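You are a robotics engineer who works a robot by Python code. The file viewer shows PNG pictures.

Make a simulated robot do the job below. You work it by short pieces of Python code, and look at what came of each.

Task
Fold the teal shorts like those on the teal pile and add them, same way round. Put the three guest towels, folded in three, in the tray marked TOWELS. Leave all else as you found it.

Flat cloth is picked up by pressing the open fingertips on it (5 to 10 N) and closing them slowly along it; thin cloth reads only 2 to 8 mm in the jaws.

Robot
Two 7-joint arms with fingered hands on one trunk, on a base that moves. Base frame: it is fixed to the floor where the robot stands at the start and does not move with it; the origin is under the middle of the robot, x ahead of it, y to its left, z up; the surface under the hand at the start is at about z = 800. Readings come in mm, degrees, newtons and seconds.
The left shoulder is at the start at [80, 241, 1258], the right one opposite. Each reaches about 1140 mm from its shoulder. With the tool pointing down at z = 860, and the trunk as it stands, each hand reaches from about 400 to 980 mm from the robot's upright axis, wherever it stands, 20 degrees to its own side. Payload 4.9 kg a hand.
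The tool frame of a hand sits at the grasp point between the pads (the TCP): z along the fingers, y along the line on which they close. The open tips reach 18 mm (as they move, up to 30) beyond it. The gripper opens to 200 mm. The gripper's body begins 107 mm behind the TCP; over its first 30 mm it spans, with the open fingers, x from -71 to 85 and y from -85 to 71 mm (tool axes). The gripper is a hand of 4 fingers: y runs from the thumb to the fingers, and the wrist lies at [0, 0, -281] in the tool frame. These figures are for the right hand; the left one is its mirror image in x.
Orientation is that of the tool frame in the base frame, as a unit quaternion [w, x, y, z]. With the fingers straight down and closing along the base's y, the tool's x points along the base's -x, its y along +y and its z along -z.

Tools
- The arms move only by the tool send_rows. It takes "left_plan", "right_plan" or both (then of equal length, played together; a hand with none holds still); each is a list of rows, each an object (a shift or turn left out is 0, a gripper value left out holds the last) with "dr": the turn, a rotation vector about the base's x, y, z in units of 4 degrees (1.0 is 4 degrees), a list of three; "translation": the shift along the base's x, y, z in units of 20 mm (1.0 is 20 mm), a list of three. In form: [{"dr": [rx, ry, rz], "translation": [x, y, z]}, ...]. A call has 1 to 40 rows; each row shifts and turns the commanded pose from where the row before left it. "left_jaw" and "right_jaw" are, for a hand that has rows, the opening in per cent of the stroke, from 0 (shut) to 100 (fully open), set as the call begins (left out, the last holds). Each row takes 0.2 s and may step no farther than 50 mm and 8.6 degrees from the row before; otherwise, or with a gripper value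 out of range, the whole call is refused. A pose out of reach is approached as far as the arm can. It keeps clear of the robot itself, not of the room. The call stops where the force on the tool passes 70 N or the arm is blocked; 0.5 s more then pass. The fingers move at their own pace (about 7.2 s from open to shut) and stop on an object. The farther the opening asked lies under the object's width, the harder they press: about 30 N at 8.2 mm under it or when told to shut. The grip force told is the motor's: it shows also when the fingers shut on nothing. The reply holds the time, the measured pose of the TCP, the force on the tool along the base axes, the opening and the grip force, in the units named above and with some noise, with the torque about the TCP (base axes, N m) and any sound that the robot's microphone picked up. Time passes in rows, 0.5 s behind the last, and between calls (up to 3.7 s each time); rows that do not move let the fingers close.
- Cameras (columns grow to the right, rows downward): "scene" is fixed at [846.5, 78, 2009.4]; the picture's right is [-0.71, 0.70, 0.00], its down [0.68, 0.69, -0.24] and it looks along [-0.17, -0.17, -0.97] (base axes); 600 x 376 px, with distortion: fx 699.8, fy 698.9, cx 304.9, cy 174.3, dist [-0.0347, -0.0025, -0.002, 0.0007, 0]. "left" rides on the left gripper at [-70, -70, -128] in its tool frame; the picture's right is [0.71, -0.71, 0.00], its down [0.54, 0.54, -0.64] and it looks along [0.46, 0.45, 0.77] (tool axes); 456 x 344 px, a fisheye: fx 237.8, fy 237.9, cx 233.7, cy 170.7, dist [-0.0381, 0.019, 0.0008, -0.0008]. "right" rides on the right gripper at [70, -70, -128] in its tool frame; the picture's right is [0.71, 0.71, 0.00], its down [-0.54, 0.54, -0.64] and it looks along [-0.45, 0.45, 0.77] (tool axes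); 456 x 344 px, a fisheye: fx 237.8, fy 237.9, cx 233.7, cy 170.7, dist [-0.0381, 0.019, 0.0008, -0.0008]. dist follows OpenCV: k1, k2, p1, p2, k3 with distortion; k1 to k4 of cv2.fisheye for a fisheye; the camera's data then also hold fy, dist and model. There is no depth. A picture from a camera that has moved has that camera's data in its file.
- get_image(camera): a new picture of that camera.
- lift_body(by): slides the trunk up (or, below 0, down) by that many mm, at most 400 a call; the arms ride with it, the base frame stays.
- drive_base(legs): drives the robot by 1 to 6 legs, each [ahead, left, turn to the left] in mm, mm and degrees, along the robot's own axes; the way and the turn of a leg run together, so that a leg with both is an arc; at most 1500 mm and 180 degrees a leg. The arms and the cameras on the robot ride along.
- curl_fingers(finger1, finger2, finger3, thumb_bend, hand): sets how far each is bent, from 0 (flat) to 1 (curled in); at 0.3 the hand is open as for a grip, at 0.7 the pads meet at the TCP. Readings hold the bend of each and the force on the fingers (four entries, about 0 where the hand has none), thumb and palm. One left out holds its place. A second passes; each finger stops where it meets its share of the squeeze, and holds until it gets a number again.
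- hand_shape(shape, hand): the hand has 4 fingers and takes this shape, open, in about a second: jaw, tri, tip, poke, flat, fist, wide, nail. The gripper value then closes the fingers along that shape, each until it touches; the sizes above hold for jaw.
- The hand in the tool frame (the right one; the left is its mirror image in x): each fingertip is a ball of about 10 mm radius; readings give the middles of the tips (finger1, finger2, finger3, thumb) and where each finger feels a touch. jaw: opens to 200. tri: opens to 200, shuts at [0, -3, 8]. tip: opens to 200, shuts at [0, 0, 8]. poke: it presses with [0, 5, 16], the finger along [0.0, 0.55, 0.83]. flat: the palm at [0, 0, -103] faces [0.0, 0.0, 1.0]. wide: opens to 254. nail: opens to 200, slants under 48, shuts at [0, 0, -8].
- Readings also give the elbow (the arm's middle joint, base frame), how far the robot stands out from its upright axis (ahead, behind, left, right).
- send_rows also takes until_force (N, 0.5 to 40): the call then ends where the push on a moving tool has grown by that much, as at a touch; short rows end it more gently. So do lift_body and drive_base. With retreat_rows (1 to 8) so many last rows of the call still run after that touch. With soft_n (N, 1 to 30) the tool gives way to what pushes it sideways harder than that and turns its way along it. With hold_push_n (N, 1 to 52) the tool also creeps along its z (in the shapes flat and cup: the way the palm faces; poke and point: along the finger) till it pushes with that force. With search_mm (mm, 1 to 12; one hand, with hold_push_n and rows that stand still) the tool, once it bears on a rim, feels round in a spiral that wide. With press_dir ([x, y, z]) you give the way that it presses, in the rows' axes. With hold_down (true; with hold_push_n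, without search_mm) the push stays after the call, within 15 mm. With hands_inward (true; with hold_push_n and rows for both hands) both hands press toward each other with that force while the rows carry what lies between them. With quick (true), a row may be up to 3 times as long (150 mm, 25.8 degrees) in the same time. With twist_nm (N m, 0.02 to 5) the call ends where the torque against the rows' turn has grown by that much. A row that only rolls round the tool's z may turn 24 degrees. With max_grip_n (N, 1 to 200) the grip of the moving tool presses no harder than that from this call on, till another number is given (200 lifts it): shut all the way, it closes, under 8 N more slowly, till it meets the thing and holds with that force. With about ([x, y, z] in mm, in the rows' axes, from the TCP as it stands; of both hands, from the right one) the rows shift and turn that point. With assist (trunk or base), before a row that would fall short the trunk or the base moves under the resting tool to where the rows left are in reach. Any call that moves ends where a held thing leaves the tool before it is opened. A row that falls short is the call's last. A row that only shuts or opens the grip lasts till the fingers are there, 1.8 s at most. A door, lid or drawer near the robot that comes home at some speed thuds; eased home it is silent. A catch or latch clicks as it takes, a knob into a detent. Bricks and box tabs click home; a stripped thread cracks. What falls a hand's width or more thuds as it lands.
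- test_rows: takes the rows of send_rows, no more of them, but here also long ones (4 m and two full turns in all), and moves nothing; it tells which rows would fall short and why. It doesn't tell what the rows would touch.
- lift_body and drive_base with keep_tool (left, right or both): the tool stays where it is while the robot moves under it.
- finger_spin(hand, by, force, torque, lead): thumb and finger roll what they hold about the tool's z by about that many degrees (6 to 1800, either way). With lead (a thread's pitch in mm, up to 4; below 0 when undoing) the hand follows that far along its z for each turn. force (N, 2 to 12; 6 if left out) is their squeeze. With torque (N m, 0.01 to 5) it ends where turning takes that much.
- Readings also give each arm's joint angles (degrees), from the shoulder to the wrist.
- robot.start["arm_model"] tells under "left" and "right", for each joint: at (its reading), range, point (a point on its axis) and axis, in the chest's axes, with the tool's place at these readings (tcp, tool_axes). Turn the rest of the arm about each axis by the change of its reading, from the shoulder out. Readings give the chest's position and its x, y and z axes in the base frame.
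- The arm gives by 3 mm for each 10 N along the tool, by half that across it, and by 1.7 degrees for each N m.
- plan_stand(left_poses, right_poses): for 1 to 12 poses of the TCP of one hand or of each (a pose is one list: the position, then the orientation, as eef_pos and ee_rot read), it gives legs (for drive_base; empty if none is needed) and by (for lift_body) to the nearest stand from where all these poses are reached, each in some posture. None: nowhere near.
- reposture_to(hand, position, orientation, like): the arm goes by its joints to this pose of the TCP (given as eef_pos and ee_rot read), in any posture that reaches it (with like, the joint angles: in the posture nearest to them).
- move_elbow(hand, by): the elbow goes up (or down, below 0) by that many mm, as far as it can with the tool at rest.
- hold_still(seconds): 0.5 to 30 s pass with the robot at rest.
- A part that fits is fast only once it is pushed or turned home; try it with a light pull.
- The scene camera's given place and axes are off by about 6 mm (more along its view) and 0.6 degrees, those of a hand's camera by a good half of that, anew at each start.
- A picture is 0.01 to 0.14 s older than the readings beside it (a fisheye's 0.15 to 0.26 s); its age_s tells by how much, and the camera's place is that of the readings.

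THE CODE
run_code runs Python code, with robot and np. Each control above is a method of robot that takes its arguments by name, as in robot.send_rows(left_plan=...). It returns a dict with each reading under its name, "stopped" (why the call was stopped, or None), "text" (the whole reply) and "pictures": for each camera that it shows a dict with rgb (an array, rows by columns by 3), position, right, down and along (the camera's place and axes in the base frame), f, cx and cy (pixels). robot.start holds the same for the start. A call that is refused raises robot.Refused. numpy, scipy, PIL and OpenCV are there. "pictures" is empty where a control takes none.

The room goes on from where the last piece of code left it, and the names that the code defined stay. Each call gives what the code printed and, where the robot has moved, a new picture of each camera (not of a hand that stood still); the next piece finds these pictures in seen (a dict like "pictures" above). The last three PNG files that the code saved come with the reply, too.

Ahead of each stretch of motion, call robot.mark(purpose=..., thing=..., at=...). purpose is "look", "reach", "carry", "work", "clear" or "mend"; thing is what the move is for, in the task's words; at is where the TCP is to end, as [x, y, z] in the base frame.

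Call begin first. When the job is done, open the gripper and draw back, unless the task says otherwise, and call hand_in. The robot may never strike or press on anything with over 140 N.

Request:
begin()

```text
The code runs in /workdir/runs/start0.
t: 0.0
left_eef_pos: [622.9, 288.2, 974.7]
left_ee_rot: [0.0, 0.001, 1.0, 0.0]
left_ft_force: [0.0, 0.0, 0.0]
left_moment: [0.0, 0.0, 0.0]
left_opening: 199.8
left_grip_force: 0.1
left_shape: jaw
left_bend: [0.3, 0.3, 0.3, 0.3]
left_finger forces: [0.0, 0.0, 0.1, 0.0, 0.0, 0.0]
left_fingertips: [[-109.9, 0.0, 7.8], [-0.2, 110.7, 8.2], [110.1, -0.6, 8.0], [0.3, -108.8, 7.5]]
left_joint angles: [58.6, 83.2, -85.0, 113.8, 85.5, -97.2, 144.6]
left_elbow: [347.0, 599.0, 1209.0]
right_eef_pos: [649.6, -315.1, 960.0]
right_ee_rot: [0.0, 0.0, 1.0, -0.001]
right_ft_force: [0.0, 0.0, 0.0]
right_moment: [0.0, 0.0, 0.0]
right_opening: 199.8
right_grip_force: 0.1
right_shape: jaw
right_bend: [0.3, 0.3, 0.3, 0.3]
right_finger forces: [0.1, 0.1, 0.1, 0.0, 0.0, 0.1]
right_fingertips: [[108.6, -0.2, 8.4], [-0.2, 109.4, 8.1], [-108.7, -0.4, 7.6], [0.2, -109.9, 8.2]]
right_joint angles: [58.7, 80.8, -84.5, 108.7, 82.8, -97.9, -40.9]
right_elbow: [345.0, -597.0, 1191.0]
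trunk travel left (down, up): [-276.0, 564.0]
robot x, y, heading: [-4.9, -4.7, -0.2]
stands out: [770.0, 300.0, 680.0, 680.0]
chest position: [5.7, -0.1, 1258.2]
chest axes: [[1.0, 0.0001, -0.0045], [-0.0001, 1.0, 0.0001], [0.0045, -0.0001, 1.0]]
at 0 s; pictures: scene, right, left
```

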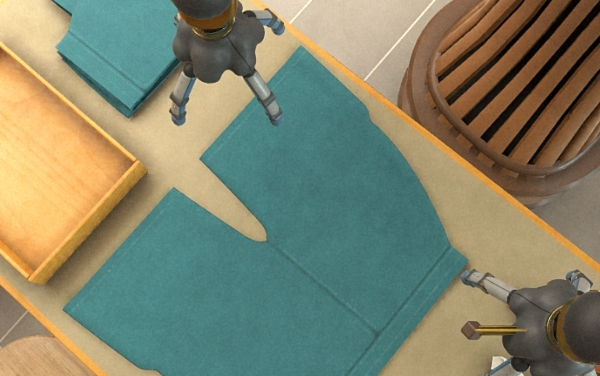

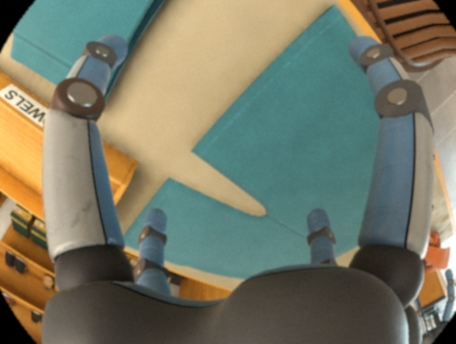

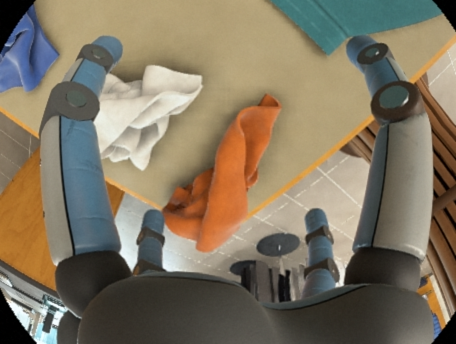

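```python
import numpy as np, cv2, os
from PIL import Image
print(robot.start.keys())
for k,p in robot.start['pictures'].items():
    print(k, {a:(b if a!='rgb' else b.shape) for a,b in p.items()})
    Image.fromarray(p['rgb']).resize((p['rgb'].shape[1]*3,p['rgb'].shape[0]*3),Image.LANCZOS).save(f'{k}0.png')
print(robot.start['arm_model'])
print(os.getcwd(), os.listdir('.'))
print([m for m in dir(robot) if not m.startswith('_')])
```

```text
dict_keys(['stopped', 'text', 't', 'left_eef_pos', 'left_ee_rot', 'left_ft_force', 'left_moment', 'left_opening', 'left_grip_force', 'left_shape', 'left_bend', 'left_finger forces', 'left_fingertips', 'left_joint angles', 'left_elbow', 'right_eef_pos', 'right_ee_rot', 'right_ft_force', 'right_moment', 'right_opening', 'right_grip_force', 'right_shape', 'right_bend', 'right_finger forces', 'right_fingertips', 'right_joint angles', 'right_elbow', 'trunk travel left (down, up)', 'robot x, y, heading', 'stands out', 'chest position', 'chest axes', 'pictures', 'arm_model'])
scene {'position': array([ 846.5,   78. , 2009.4]), 'right': array([-0.7104,  0.7038,  0.    ]), 'down': array([ 0.6834,  0.6897, -0.2391]), 'along': array([-0.1683, -0.1699, -0.971 ]), 'f': 699.8, 'cx': 304.9, 'cy': 174.3, 'fy': 698.9, 'dist': array([-0.0347, -0.0025, -0.002 ,  0.0007,  0.    ]), 'model': 'radial', 'age_s': 0.022, 'rgb': (376, 600, 3)}
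right {'position': array([ 580.1, -384.1, 1088. ]), 'right': array([-0.7066,  0.7077, -0.0017]), 'down': array([0.5413, 0.5419, 0.6429]), 'along': array([ 0.4559,  0.4533, -0.766 ]), 'f': 237.8, 'cx': 233.7, 'cy': 170.7, 'fy': 237.9, 'dist': array([-0.0381,  0.019 ,  0.0008, -0.0008]), 'model': 'fisheye', 'age_s': 0.236, 'rgb': (344, 456, 3)}
left {'position': array([ 691.8,  219.2, 1102.9]), 'right': array([-0.7077, -0.7065, -0.0008]), 'down': array([-0.5416,  0.5419,  0.6425]), 'along': array([-0.4535,  0.4552, -0.7662]), 'f': 237.8, 'cx': 233.7, 'cy': 170.7, 'fy': 237.9, 'dist': array([-0.0381,  0.019 ,  0.0008, -0.0008]), 'model': 'fisheye', 'age_s': 0.178, 'rgb': (344, 456, 3)}
{'left': {'at': [58.59, 83.16, -84.99, 113.85, 85.54, -97.2, 144.61], 'range': [[-107.0, 107.0], [-66.0, 124.0], [-147.0, 147.0], [2.0, 147.0], [-164.0, 164.0], [-115.0, 115.0], [-172.0, 172.0]], 'point': [[73.8, 241.0, 110.8], [74.3, 241.0, 0.5], [143.8, 354.7, -15.2], [341.4, 598.8, -48.0], [451.0, 515.5, -33.8], [611.7, 288.3, 2.8], [612.3, 288.3, -67.2]], 'axis': [[-0.0045, 0.0001, 1.0], [0.8534, -0.5212, 0.0039], [-0.518, -0.8474, 0.1169], [0.0172, -0.1469, -0.989], [-0.5728, 0.8093, -0.1301], [-0.8157, -0.5784, -0.0068], [-0.0084, 0.0001, 1.0]], 'slides': [False, False, False, False, False, False, False], 'tcp': [614.1, 288.3, -277.9], 'tool_axes': [[-1.0, 0.001, -0.0084], [0.001, 1.0, -0.0001], [0.0084, -0.0001, -1.0]]}, 'right': {'at': [58.68, 80.84, -84.55, 108.72, 82.76, -97.95, -40.89], 'range': [[-107.0, 107.0], [-66.0, 124.0], [-147.0, 147.0], [2.0, 147.0], [-164.0, 164.0], [-115.0, 115.0], [-172.0, 172.0]], 'point': [[73.8, -240.8, 110.8], [74.3, -240.9, 0.5], [143.3, -354.0, -20.5], [339.6, -597.1, -65.6], [456.7, -524.6, -51.6], [638.5, -314.5, -11.5], [639.1, -314.6, -81.5]],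 'axis': [[0.0045, -0.0001, -1.0], [-0.8543, -0.5198, -0.0038], [0.5139, -0.8434, -0.1568], [-0.0032, -0.1847, 0.9828], [0.6476, 0.7485, 0.1428], [0.7555, -0.6551, 0.0076], [0.0087, -0.0016, -1.0]], 'slides': [False, False, False, False, False, False, False], 'tcp': [641.0, -315.0, -292.2], 'tool_axes': [[-1.0, 0.0007, -0.0087], [0.0007, 1.0, -0.0015], [0.0087, -0.0016, -1.0]]}}
/workdir/runs/start0 ['now.json', '.link', 'left0.png', '.new', '.mark', '.shown', 'right0.png', 'scene0.png', 'printed.txt', 'pics']
['Refused', 'start']
at 0 s; pictures: scene0.png, right0.png, left0.png
```

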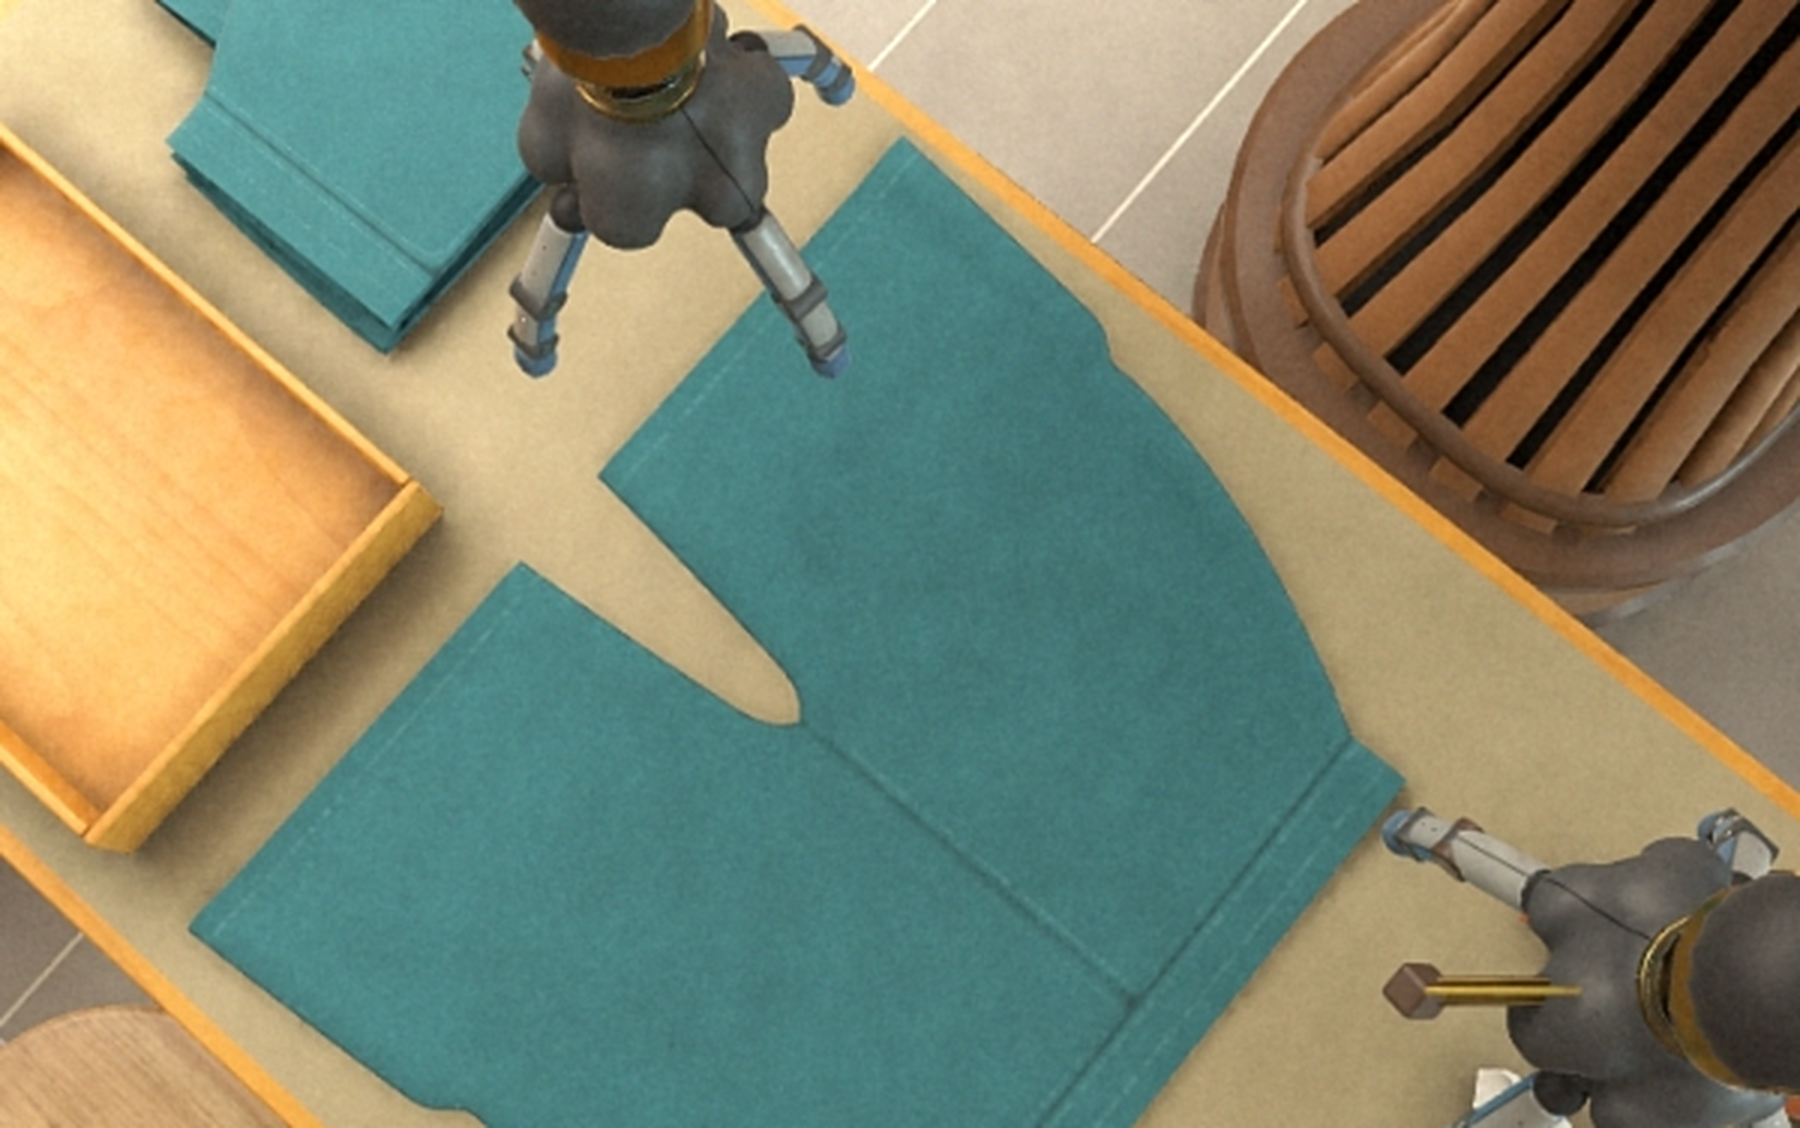

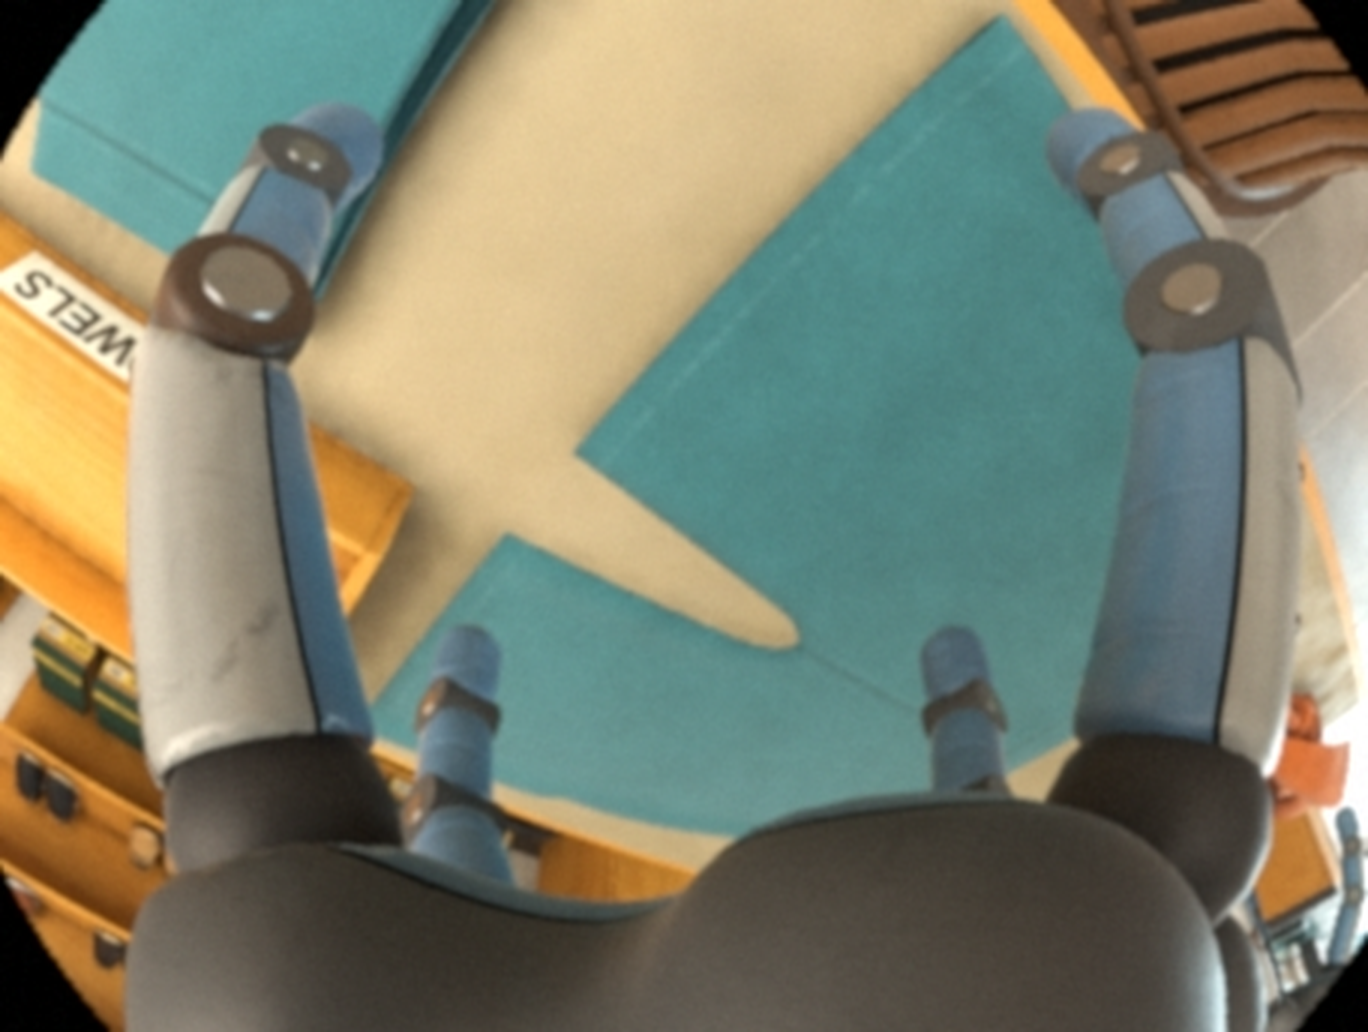

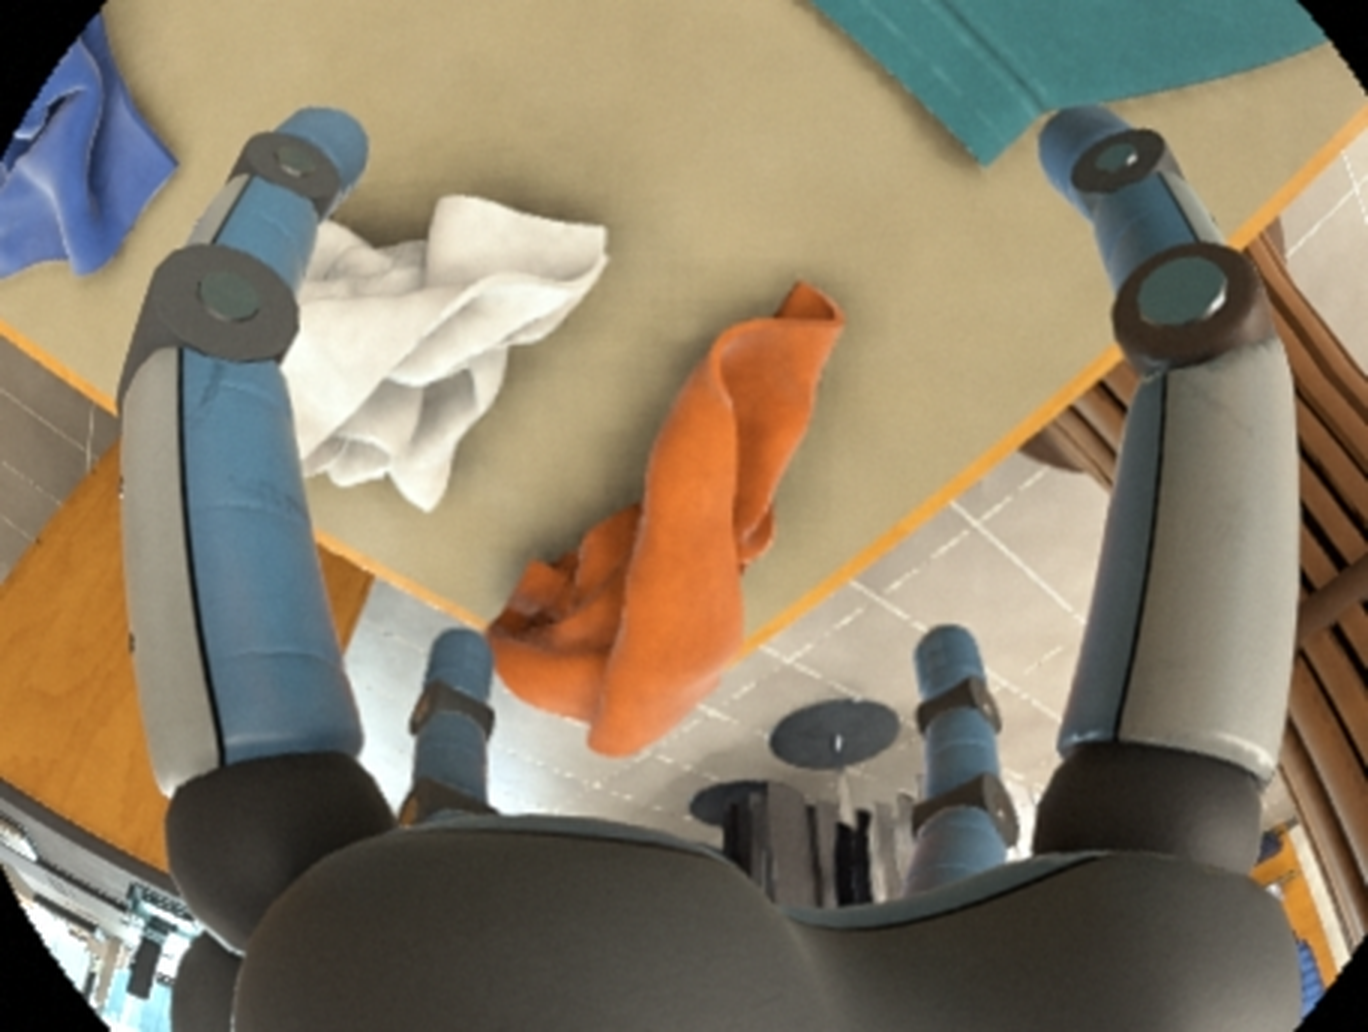

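```python
from PIL import ImageDraw
from scipy.spatial.transform import Rotation as R
def camR(p): return np.array([p['right'],p['down'],p['along']],float)
def proj(p,P):
    P=np.asarray(P,float); sh=P.shape[:-1]; P=P.reshape(-1,3)
    c=(P-p['position'])@camR(p).T
    d=p['dist']
    if p['model']=='fisheye':
        r=np.hypot(c[:,0],c[:,1]); th=np.arctan2(r,c[:,2])
        td=th*(1+d[0]*th**2+d[1]*th**4+d[2]*th**6+d[3]*th**8)
        s=td/np.maximum(r,1e-9); x=c[:,0]*s; y=c[:,1]*s
        bad=th>1.5
    else:
        x0=c[:,0]/c[:,2]; y0=c[:,1]/c[:,2]; r2=x0**2+y0**2
        k=1+d[0]*r2+d[1]*r2**2+d[4]*r2**3
        x=x0*k+2*d[2]*x0*y0+d[3]*(r2+2*x0**2); y=y0*k+d[2]*(r2+2*y0**2)+2*d[3]*x0*y0
        bad=c[:,2]<=0
    uv=np.stack([p['f']*x+p['cx'],p['fy']*y+p['cy']],1); uv[bad]=-1e4
    return uv.reshape(sh+(2,))
def ray(p,uv):
    uv=np.asarray(uv,float).reshape(-1,1,2)
    K=np.array([[p['f'],0,p['cx']],[0,p['fy'],p['cy']],[0,0,1]])
    if p['model']=='fisheye':
        x=(uv[:,0,0]-p['cx'])/p['f']; y=(uv[:,0,1]-p['cy'])/p['fy']; td=np.hypot(x,y); th=td.copy(); d=p['dist']
        for i in range(20):
            f=th*(1+d[0]*th**2+d[1]*th**4+d[2]*th**6+d[3]*th**8)-td
            th-=f/(1+3*d[0]*th**2+5*d[1]*th**4+7*d[2]*th**6+9*d[3]*th**8)
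        s=np.sin(th)/np.maximum(td,1e-9); v=np.stack([x*s,y*s,np.cos(th)],1)
    else:
        n=cv2.undistortPoints(uv,K,np.array(p['dist'])).reshape(-1,2); v=np.c_[n,np.ones(len(n))]; v/=np.linalg.norm(v,axis=1)[:,None]
    return v@camR(p)
def unproj(p,uv,z=800):
    v=ray(p,uv); t=(z-p['position'][2])/v[:,2]
    return p['position']+v*t[:,None]
def tri(obs):
    A=np.zeros((3,3)); b=np.zeros(3); L=[]
    for p,uv in obs:
        v=ray(p,uv)[0]; M=np.eye(3)-np.outer(v,v); A+=M; b+=M@p['position']; L.append((M,p['position']))
    X=np.linalg.solve(A,b)
    return X,[round(float(np.linalg.norm(M@(X-o))),1) for M,o in L]
def ortho(p,xr=(300,1200),yr=(-900,800),z=800,s=1.0,grid=100,name=None,pts=None):
    # picture: up = +x, left = +y
    xs=np.arange(xr[1],xr[0],-1/s); ys=np.arange(yr[1],yr[0],-1/s)
    X,Y=np.meshgrid(xs,ys,indexing='ij')
    uv=proj(p,np.stack([X,Y,np.full_like(X,z)],-1)).astype(np.float32)
    im=cv2.remap(p['rgb'],uv[...,0],uv[...,1],cv2.INTER_CUBIC)
    I=Image.fromarray(im); D=ImageDraw.Draw(I,'RGBA')
    if grid:
        for x in range(int(np.ceil(xr[0]/grid)*grid),int(xr[1])+1,grid):
            r=(xr[1]-x)*s; D.line([(0,r),(I.width,r)],fill=(255,255,255,70)); D.text((2,r),str(x),fill=(255,0,0,255))
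        for y in range(int(np.ceil(yr[0]/grid)*grid),int(yr[1])+1,grid):
            c=(yr[1]-y)*s; D.line([(c,0),(c,I.height)],fill=(255,255,255,70)); D.text((c+2,2),str(y),fill=(255,0,0,255))
    if pts is not None:
        for q in pts:
            r=(xr[1]-q[0])*s; c=(yr[1]-q[1])*s; D.ellipse([c-3,r-3,c+3,r+3],outline=(255,0,255,255))
    if name: I.save(name)
    return I
S0=robot.start['pictures']
for k in S0: ortho(S0[k],name=f'o_{k}.png')
sc=S0['scene']
for n,uv in dict(hem_near_out=(904,137),hem_near_in=(599,476),hem_far_in=(521,563),hem_far_out=(190,930),crotch=(802,720),waist_near=(1406,779),waist_near2=(1354,737),seam=(1134,1003),notch=(1108,345),notch2=(450,1108)).items():
    print(n,unproj(sc,(np.array(uv)+.5)/3-.5,803).round())
f=lambda uv:(np.array(uv)+.5)/3-.5
print(tri([(sc,f((599,476))),(S0['right'],f((576,454)))]))
print(tri([(sc,f((904,137))),(S0['right'],f((1003,14)))]))
print(tri([(sc,f((521,563))),(S0['right'],f((508,533)))]))
print(tri([(sc,f((1406,779))),(S0['left'],f((986,167)))]))
print(tri([(sc,f((415,481))),(S0['right'],f((412,490)))]))
```

```text
hem_near_out [[ 468. -314.  803.]]
hem_near_in [[ 751. -287.  803.]]
hem_far_in [[ 820. -280.  803.]]
hem_far_out [[1098. -254.  803.]]
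crotch [[767. -96. 803.]]
waist_near [[544. 173. 803.]]
waist_near2 [[547. 136. 803.]]
seam [[746. 150. 803.]]
notch [[ 476. -130.  803.]]
notch2 [[1058.  -77.  803.]]
(array([ 755.03682256, -287.1212801 ,  814.95340497]), [5.1, 5.1])
(array([ 477.69423253, -312.30316415,  804.26578323]), [8.4, 8.4])
(array([ 822.64671849, -281.11526796,  813.02757203]), [4.8, 4.8])
(array([544.03113854, 170.38297452, 771.81488975]), [9.6, 9.6])
(array([ 828.78553009, -346.76170357,  829.11934663]), [5.8, 5.8])
at 0 s; pictures: o_scene.png, o_right.png, o_left.png
```

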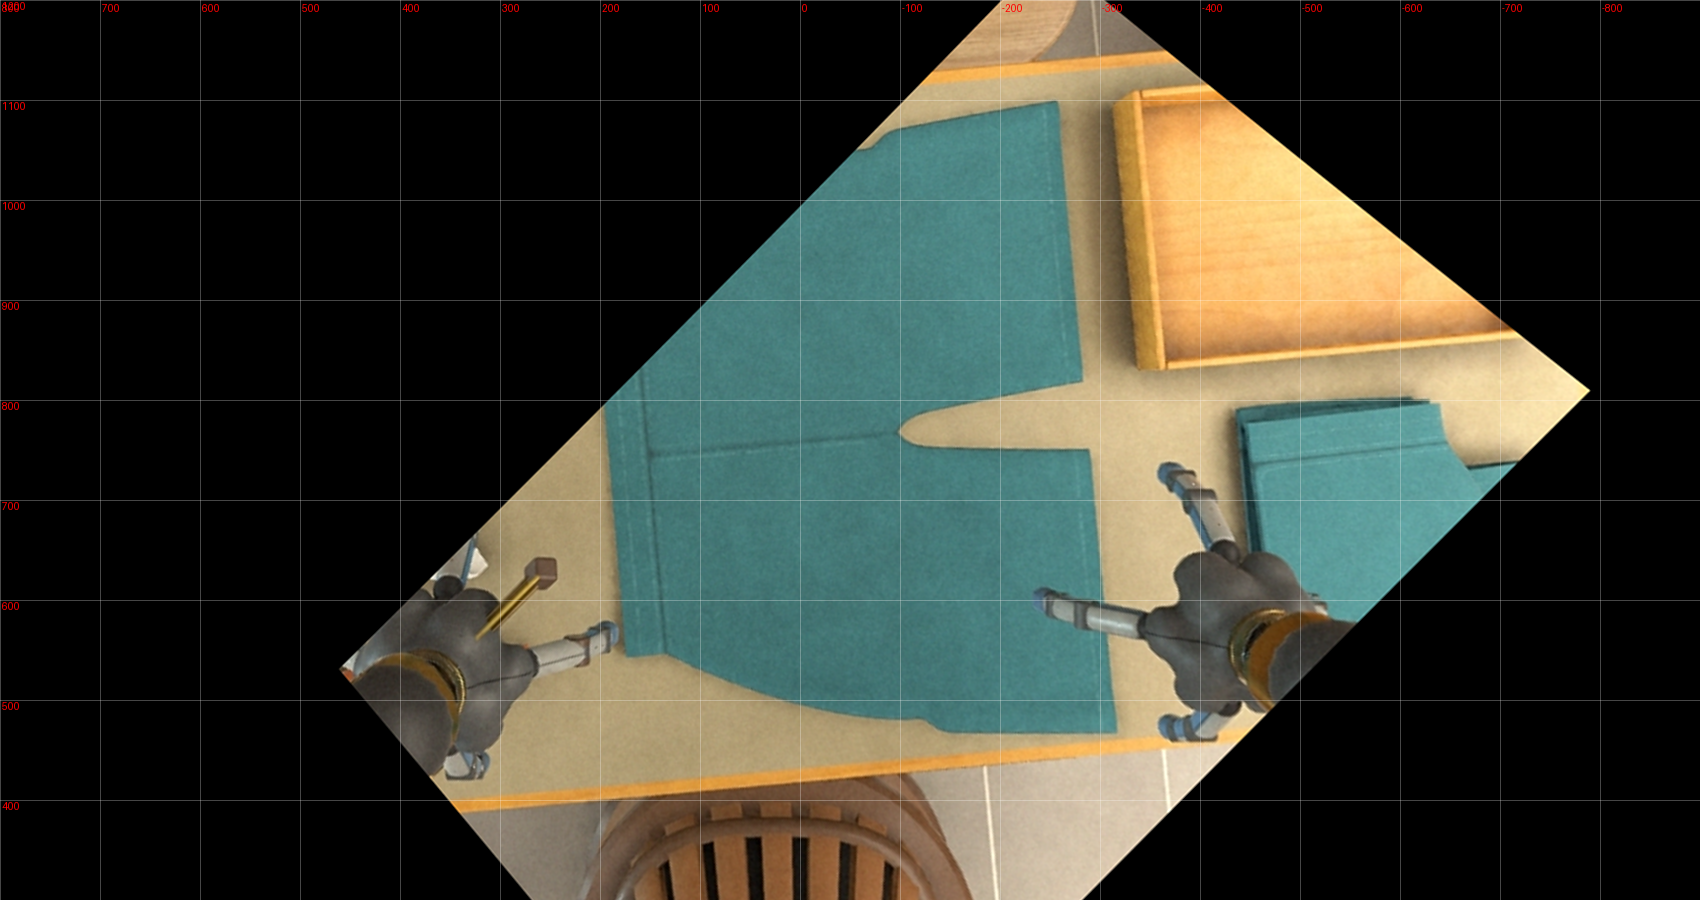

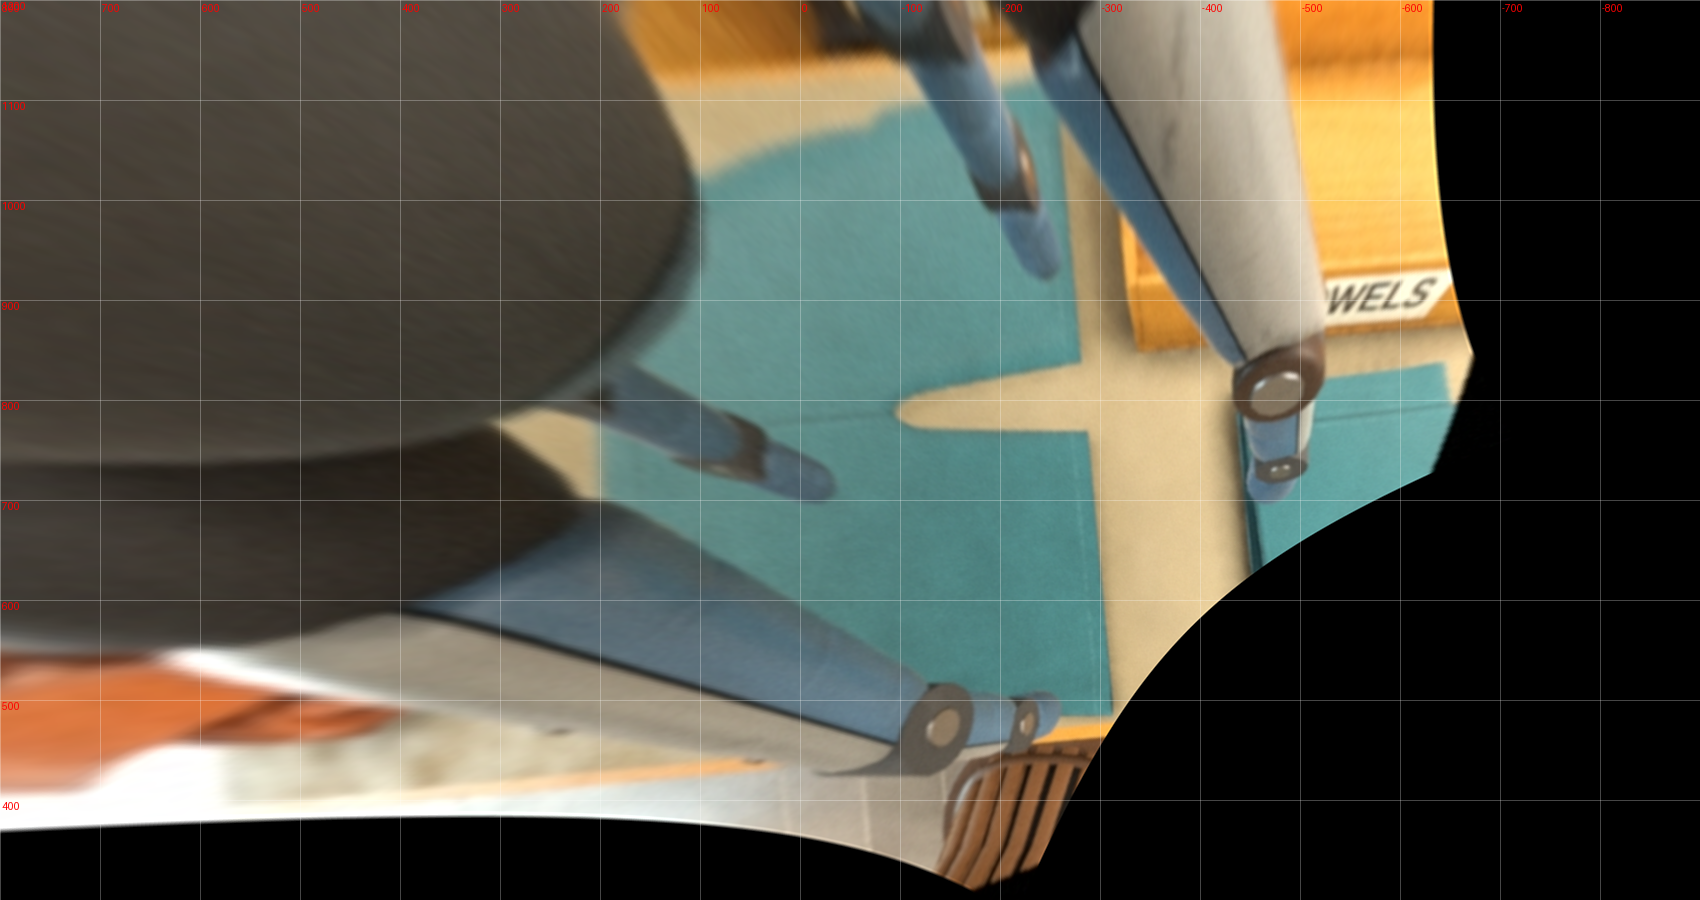

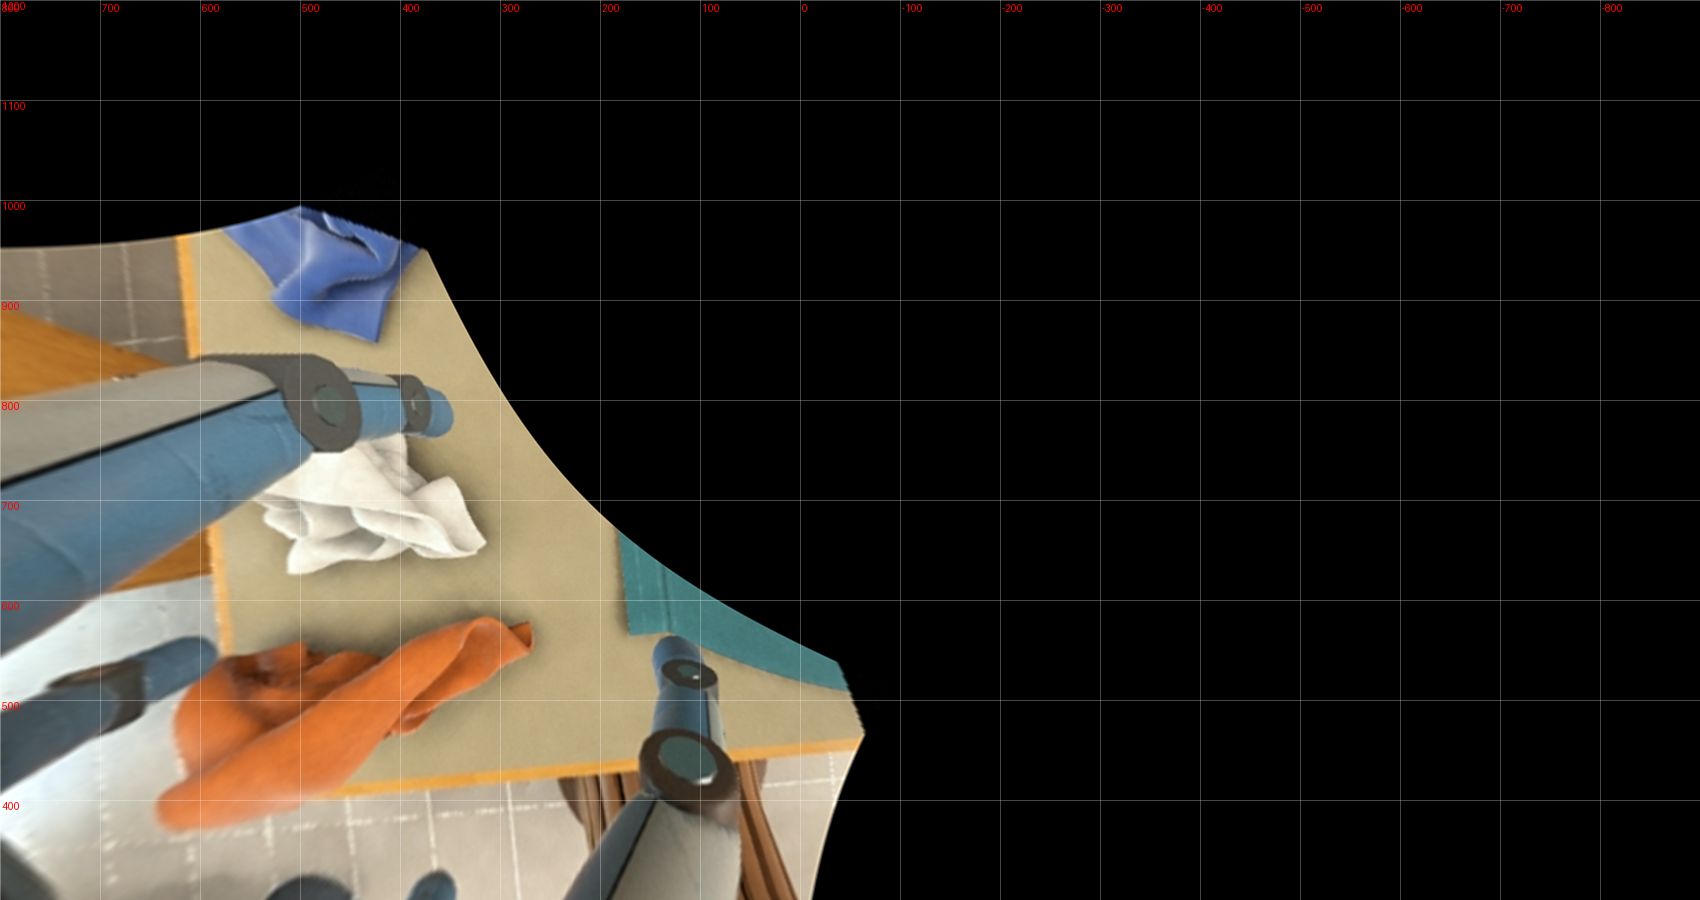

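```python
import time
def grab(cam,n=1):
    ps=[]
    for i in range(n):
        r=robot.get_image(camera=cam); ps.append(r['pictures'][cam])
    p=dict(ps[-1]); p['rgb']=np.mean([q['rgb'] for q in ps],0).round().astype(np.uint8); p['r']=r
    return p
t0=time.time()
A0={k:grab(k,4) for k in ['scene','left','right']}
print(time.time()-t0, A0['right']['r'].keys(), A0['right']['r'].get('t'))
def Rq(q): return R.from_quat([q[1],q[2],q[3],q[0]])
def qR(r):
    q=r.as_quat(); return [q[3],q[0],q[1],q[2]]
def tips(st,h): return np.array(st[h+'_eef_pos'])+Rq(st[h+'_ee_rot']).apply(np.array(st[h+'_fingertips']))
def crop(p,box,s=6,name=None,pts=None,grid=10):
    x0,y0,x1,y1=box
    I=Image.fromarray(p['rgb']).crop(box).resize(((x1-x0)*s,(y1-y0)*s),Image.BICUBIC); D=ImageDraw.Draw(I,'RGBA')
    if grid:
        for u in range(int(np.ceil(x0/grid)*grid),x1,grid):
            c=(u+.5-x0)*s; D.line([(c,0),(c,8)],fill=(255,0,0,255)); D.text((c+2,8),str(u),fill=(255,0,0,255))
        for v in range(int(np.ceil(y0/grid)*grid),y1,grid):
            c=(v+.5-y0)*s; D.line([(0,c),(8,c)],fill=(255,0,0,255)); D.text((10,c-4),str(v),fill=(255,0,0,255))
    if pts is not None:
        for u,v in pts:
            c=(u+.5-x0)*s; r=(v+.5-y0)*s; D.line([(c-6,r),(c+6,r)],fill=(255,0,255,255),width=1); D.line([(c,r-6),(c,r+6)],fill=(255,0,255,255),width=1)
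    if name: I.save(name)
    return I
st=robot.start
uvr=proj(sc,tips(st,'right')); uvl=proj(sc,tips(st,'left')); print(uvr,uvl)
crop(A0['scene'],(30,0,320,170),6,'a.png',uvr)
crop(A0['scene'],(420,230,600,376),8,'b.png',uvl)
I1=crop(A0['right'],(0,0,456,344),2,None,proj(A0['right'],tips(st,'right')),grid=50)
I2=crop(A0['left'],(0,0,456,344),2,None,proj(A0['left'],tips(st,'left')),grid=50)
def hcat(Is,name):
    W=sum(i.width for i in Is); H=max(i.height for i in Is); O=Image.new('RGB',(W,H)); x=0
    for i in Is: O.paste(i,(x,0)); x+=i.width
    O.save(name)
hcat([I1,I2],'c.png')
```

```text
3.2976925373077393 dict_keys(['stopped', 'text', 'taken', 'pictures']) None
[[268.41747046  35.75005256]
 [267.05850925 125.60981876]
 [169.77633155 124.51291387]
 [174.4535842   34.86426669]] [[464.58710072 394.74568505]
 [572.58918476 395.12700286]
 [564.08447312 285.70209107]
 [460.75769163 286.20513821]]
at 0 s; pictures: a.png, b.png, c.png
```

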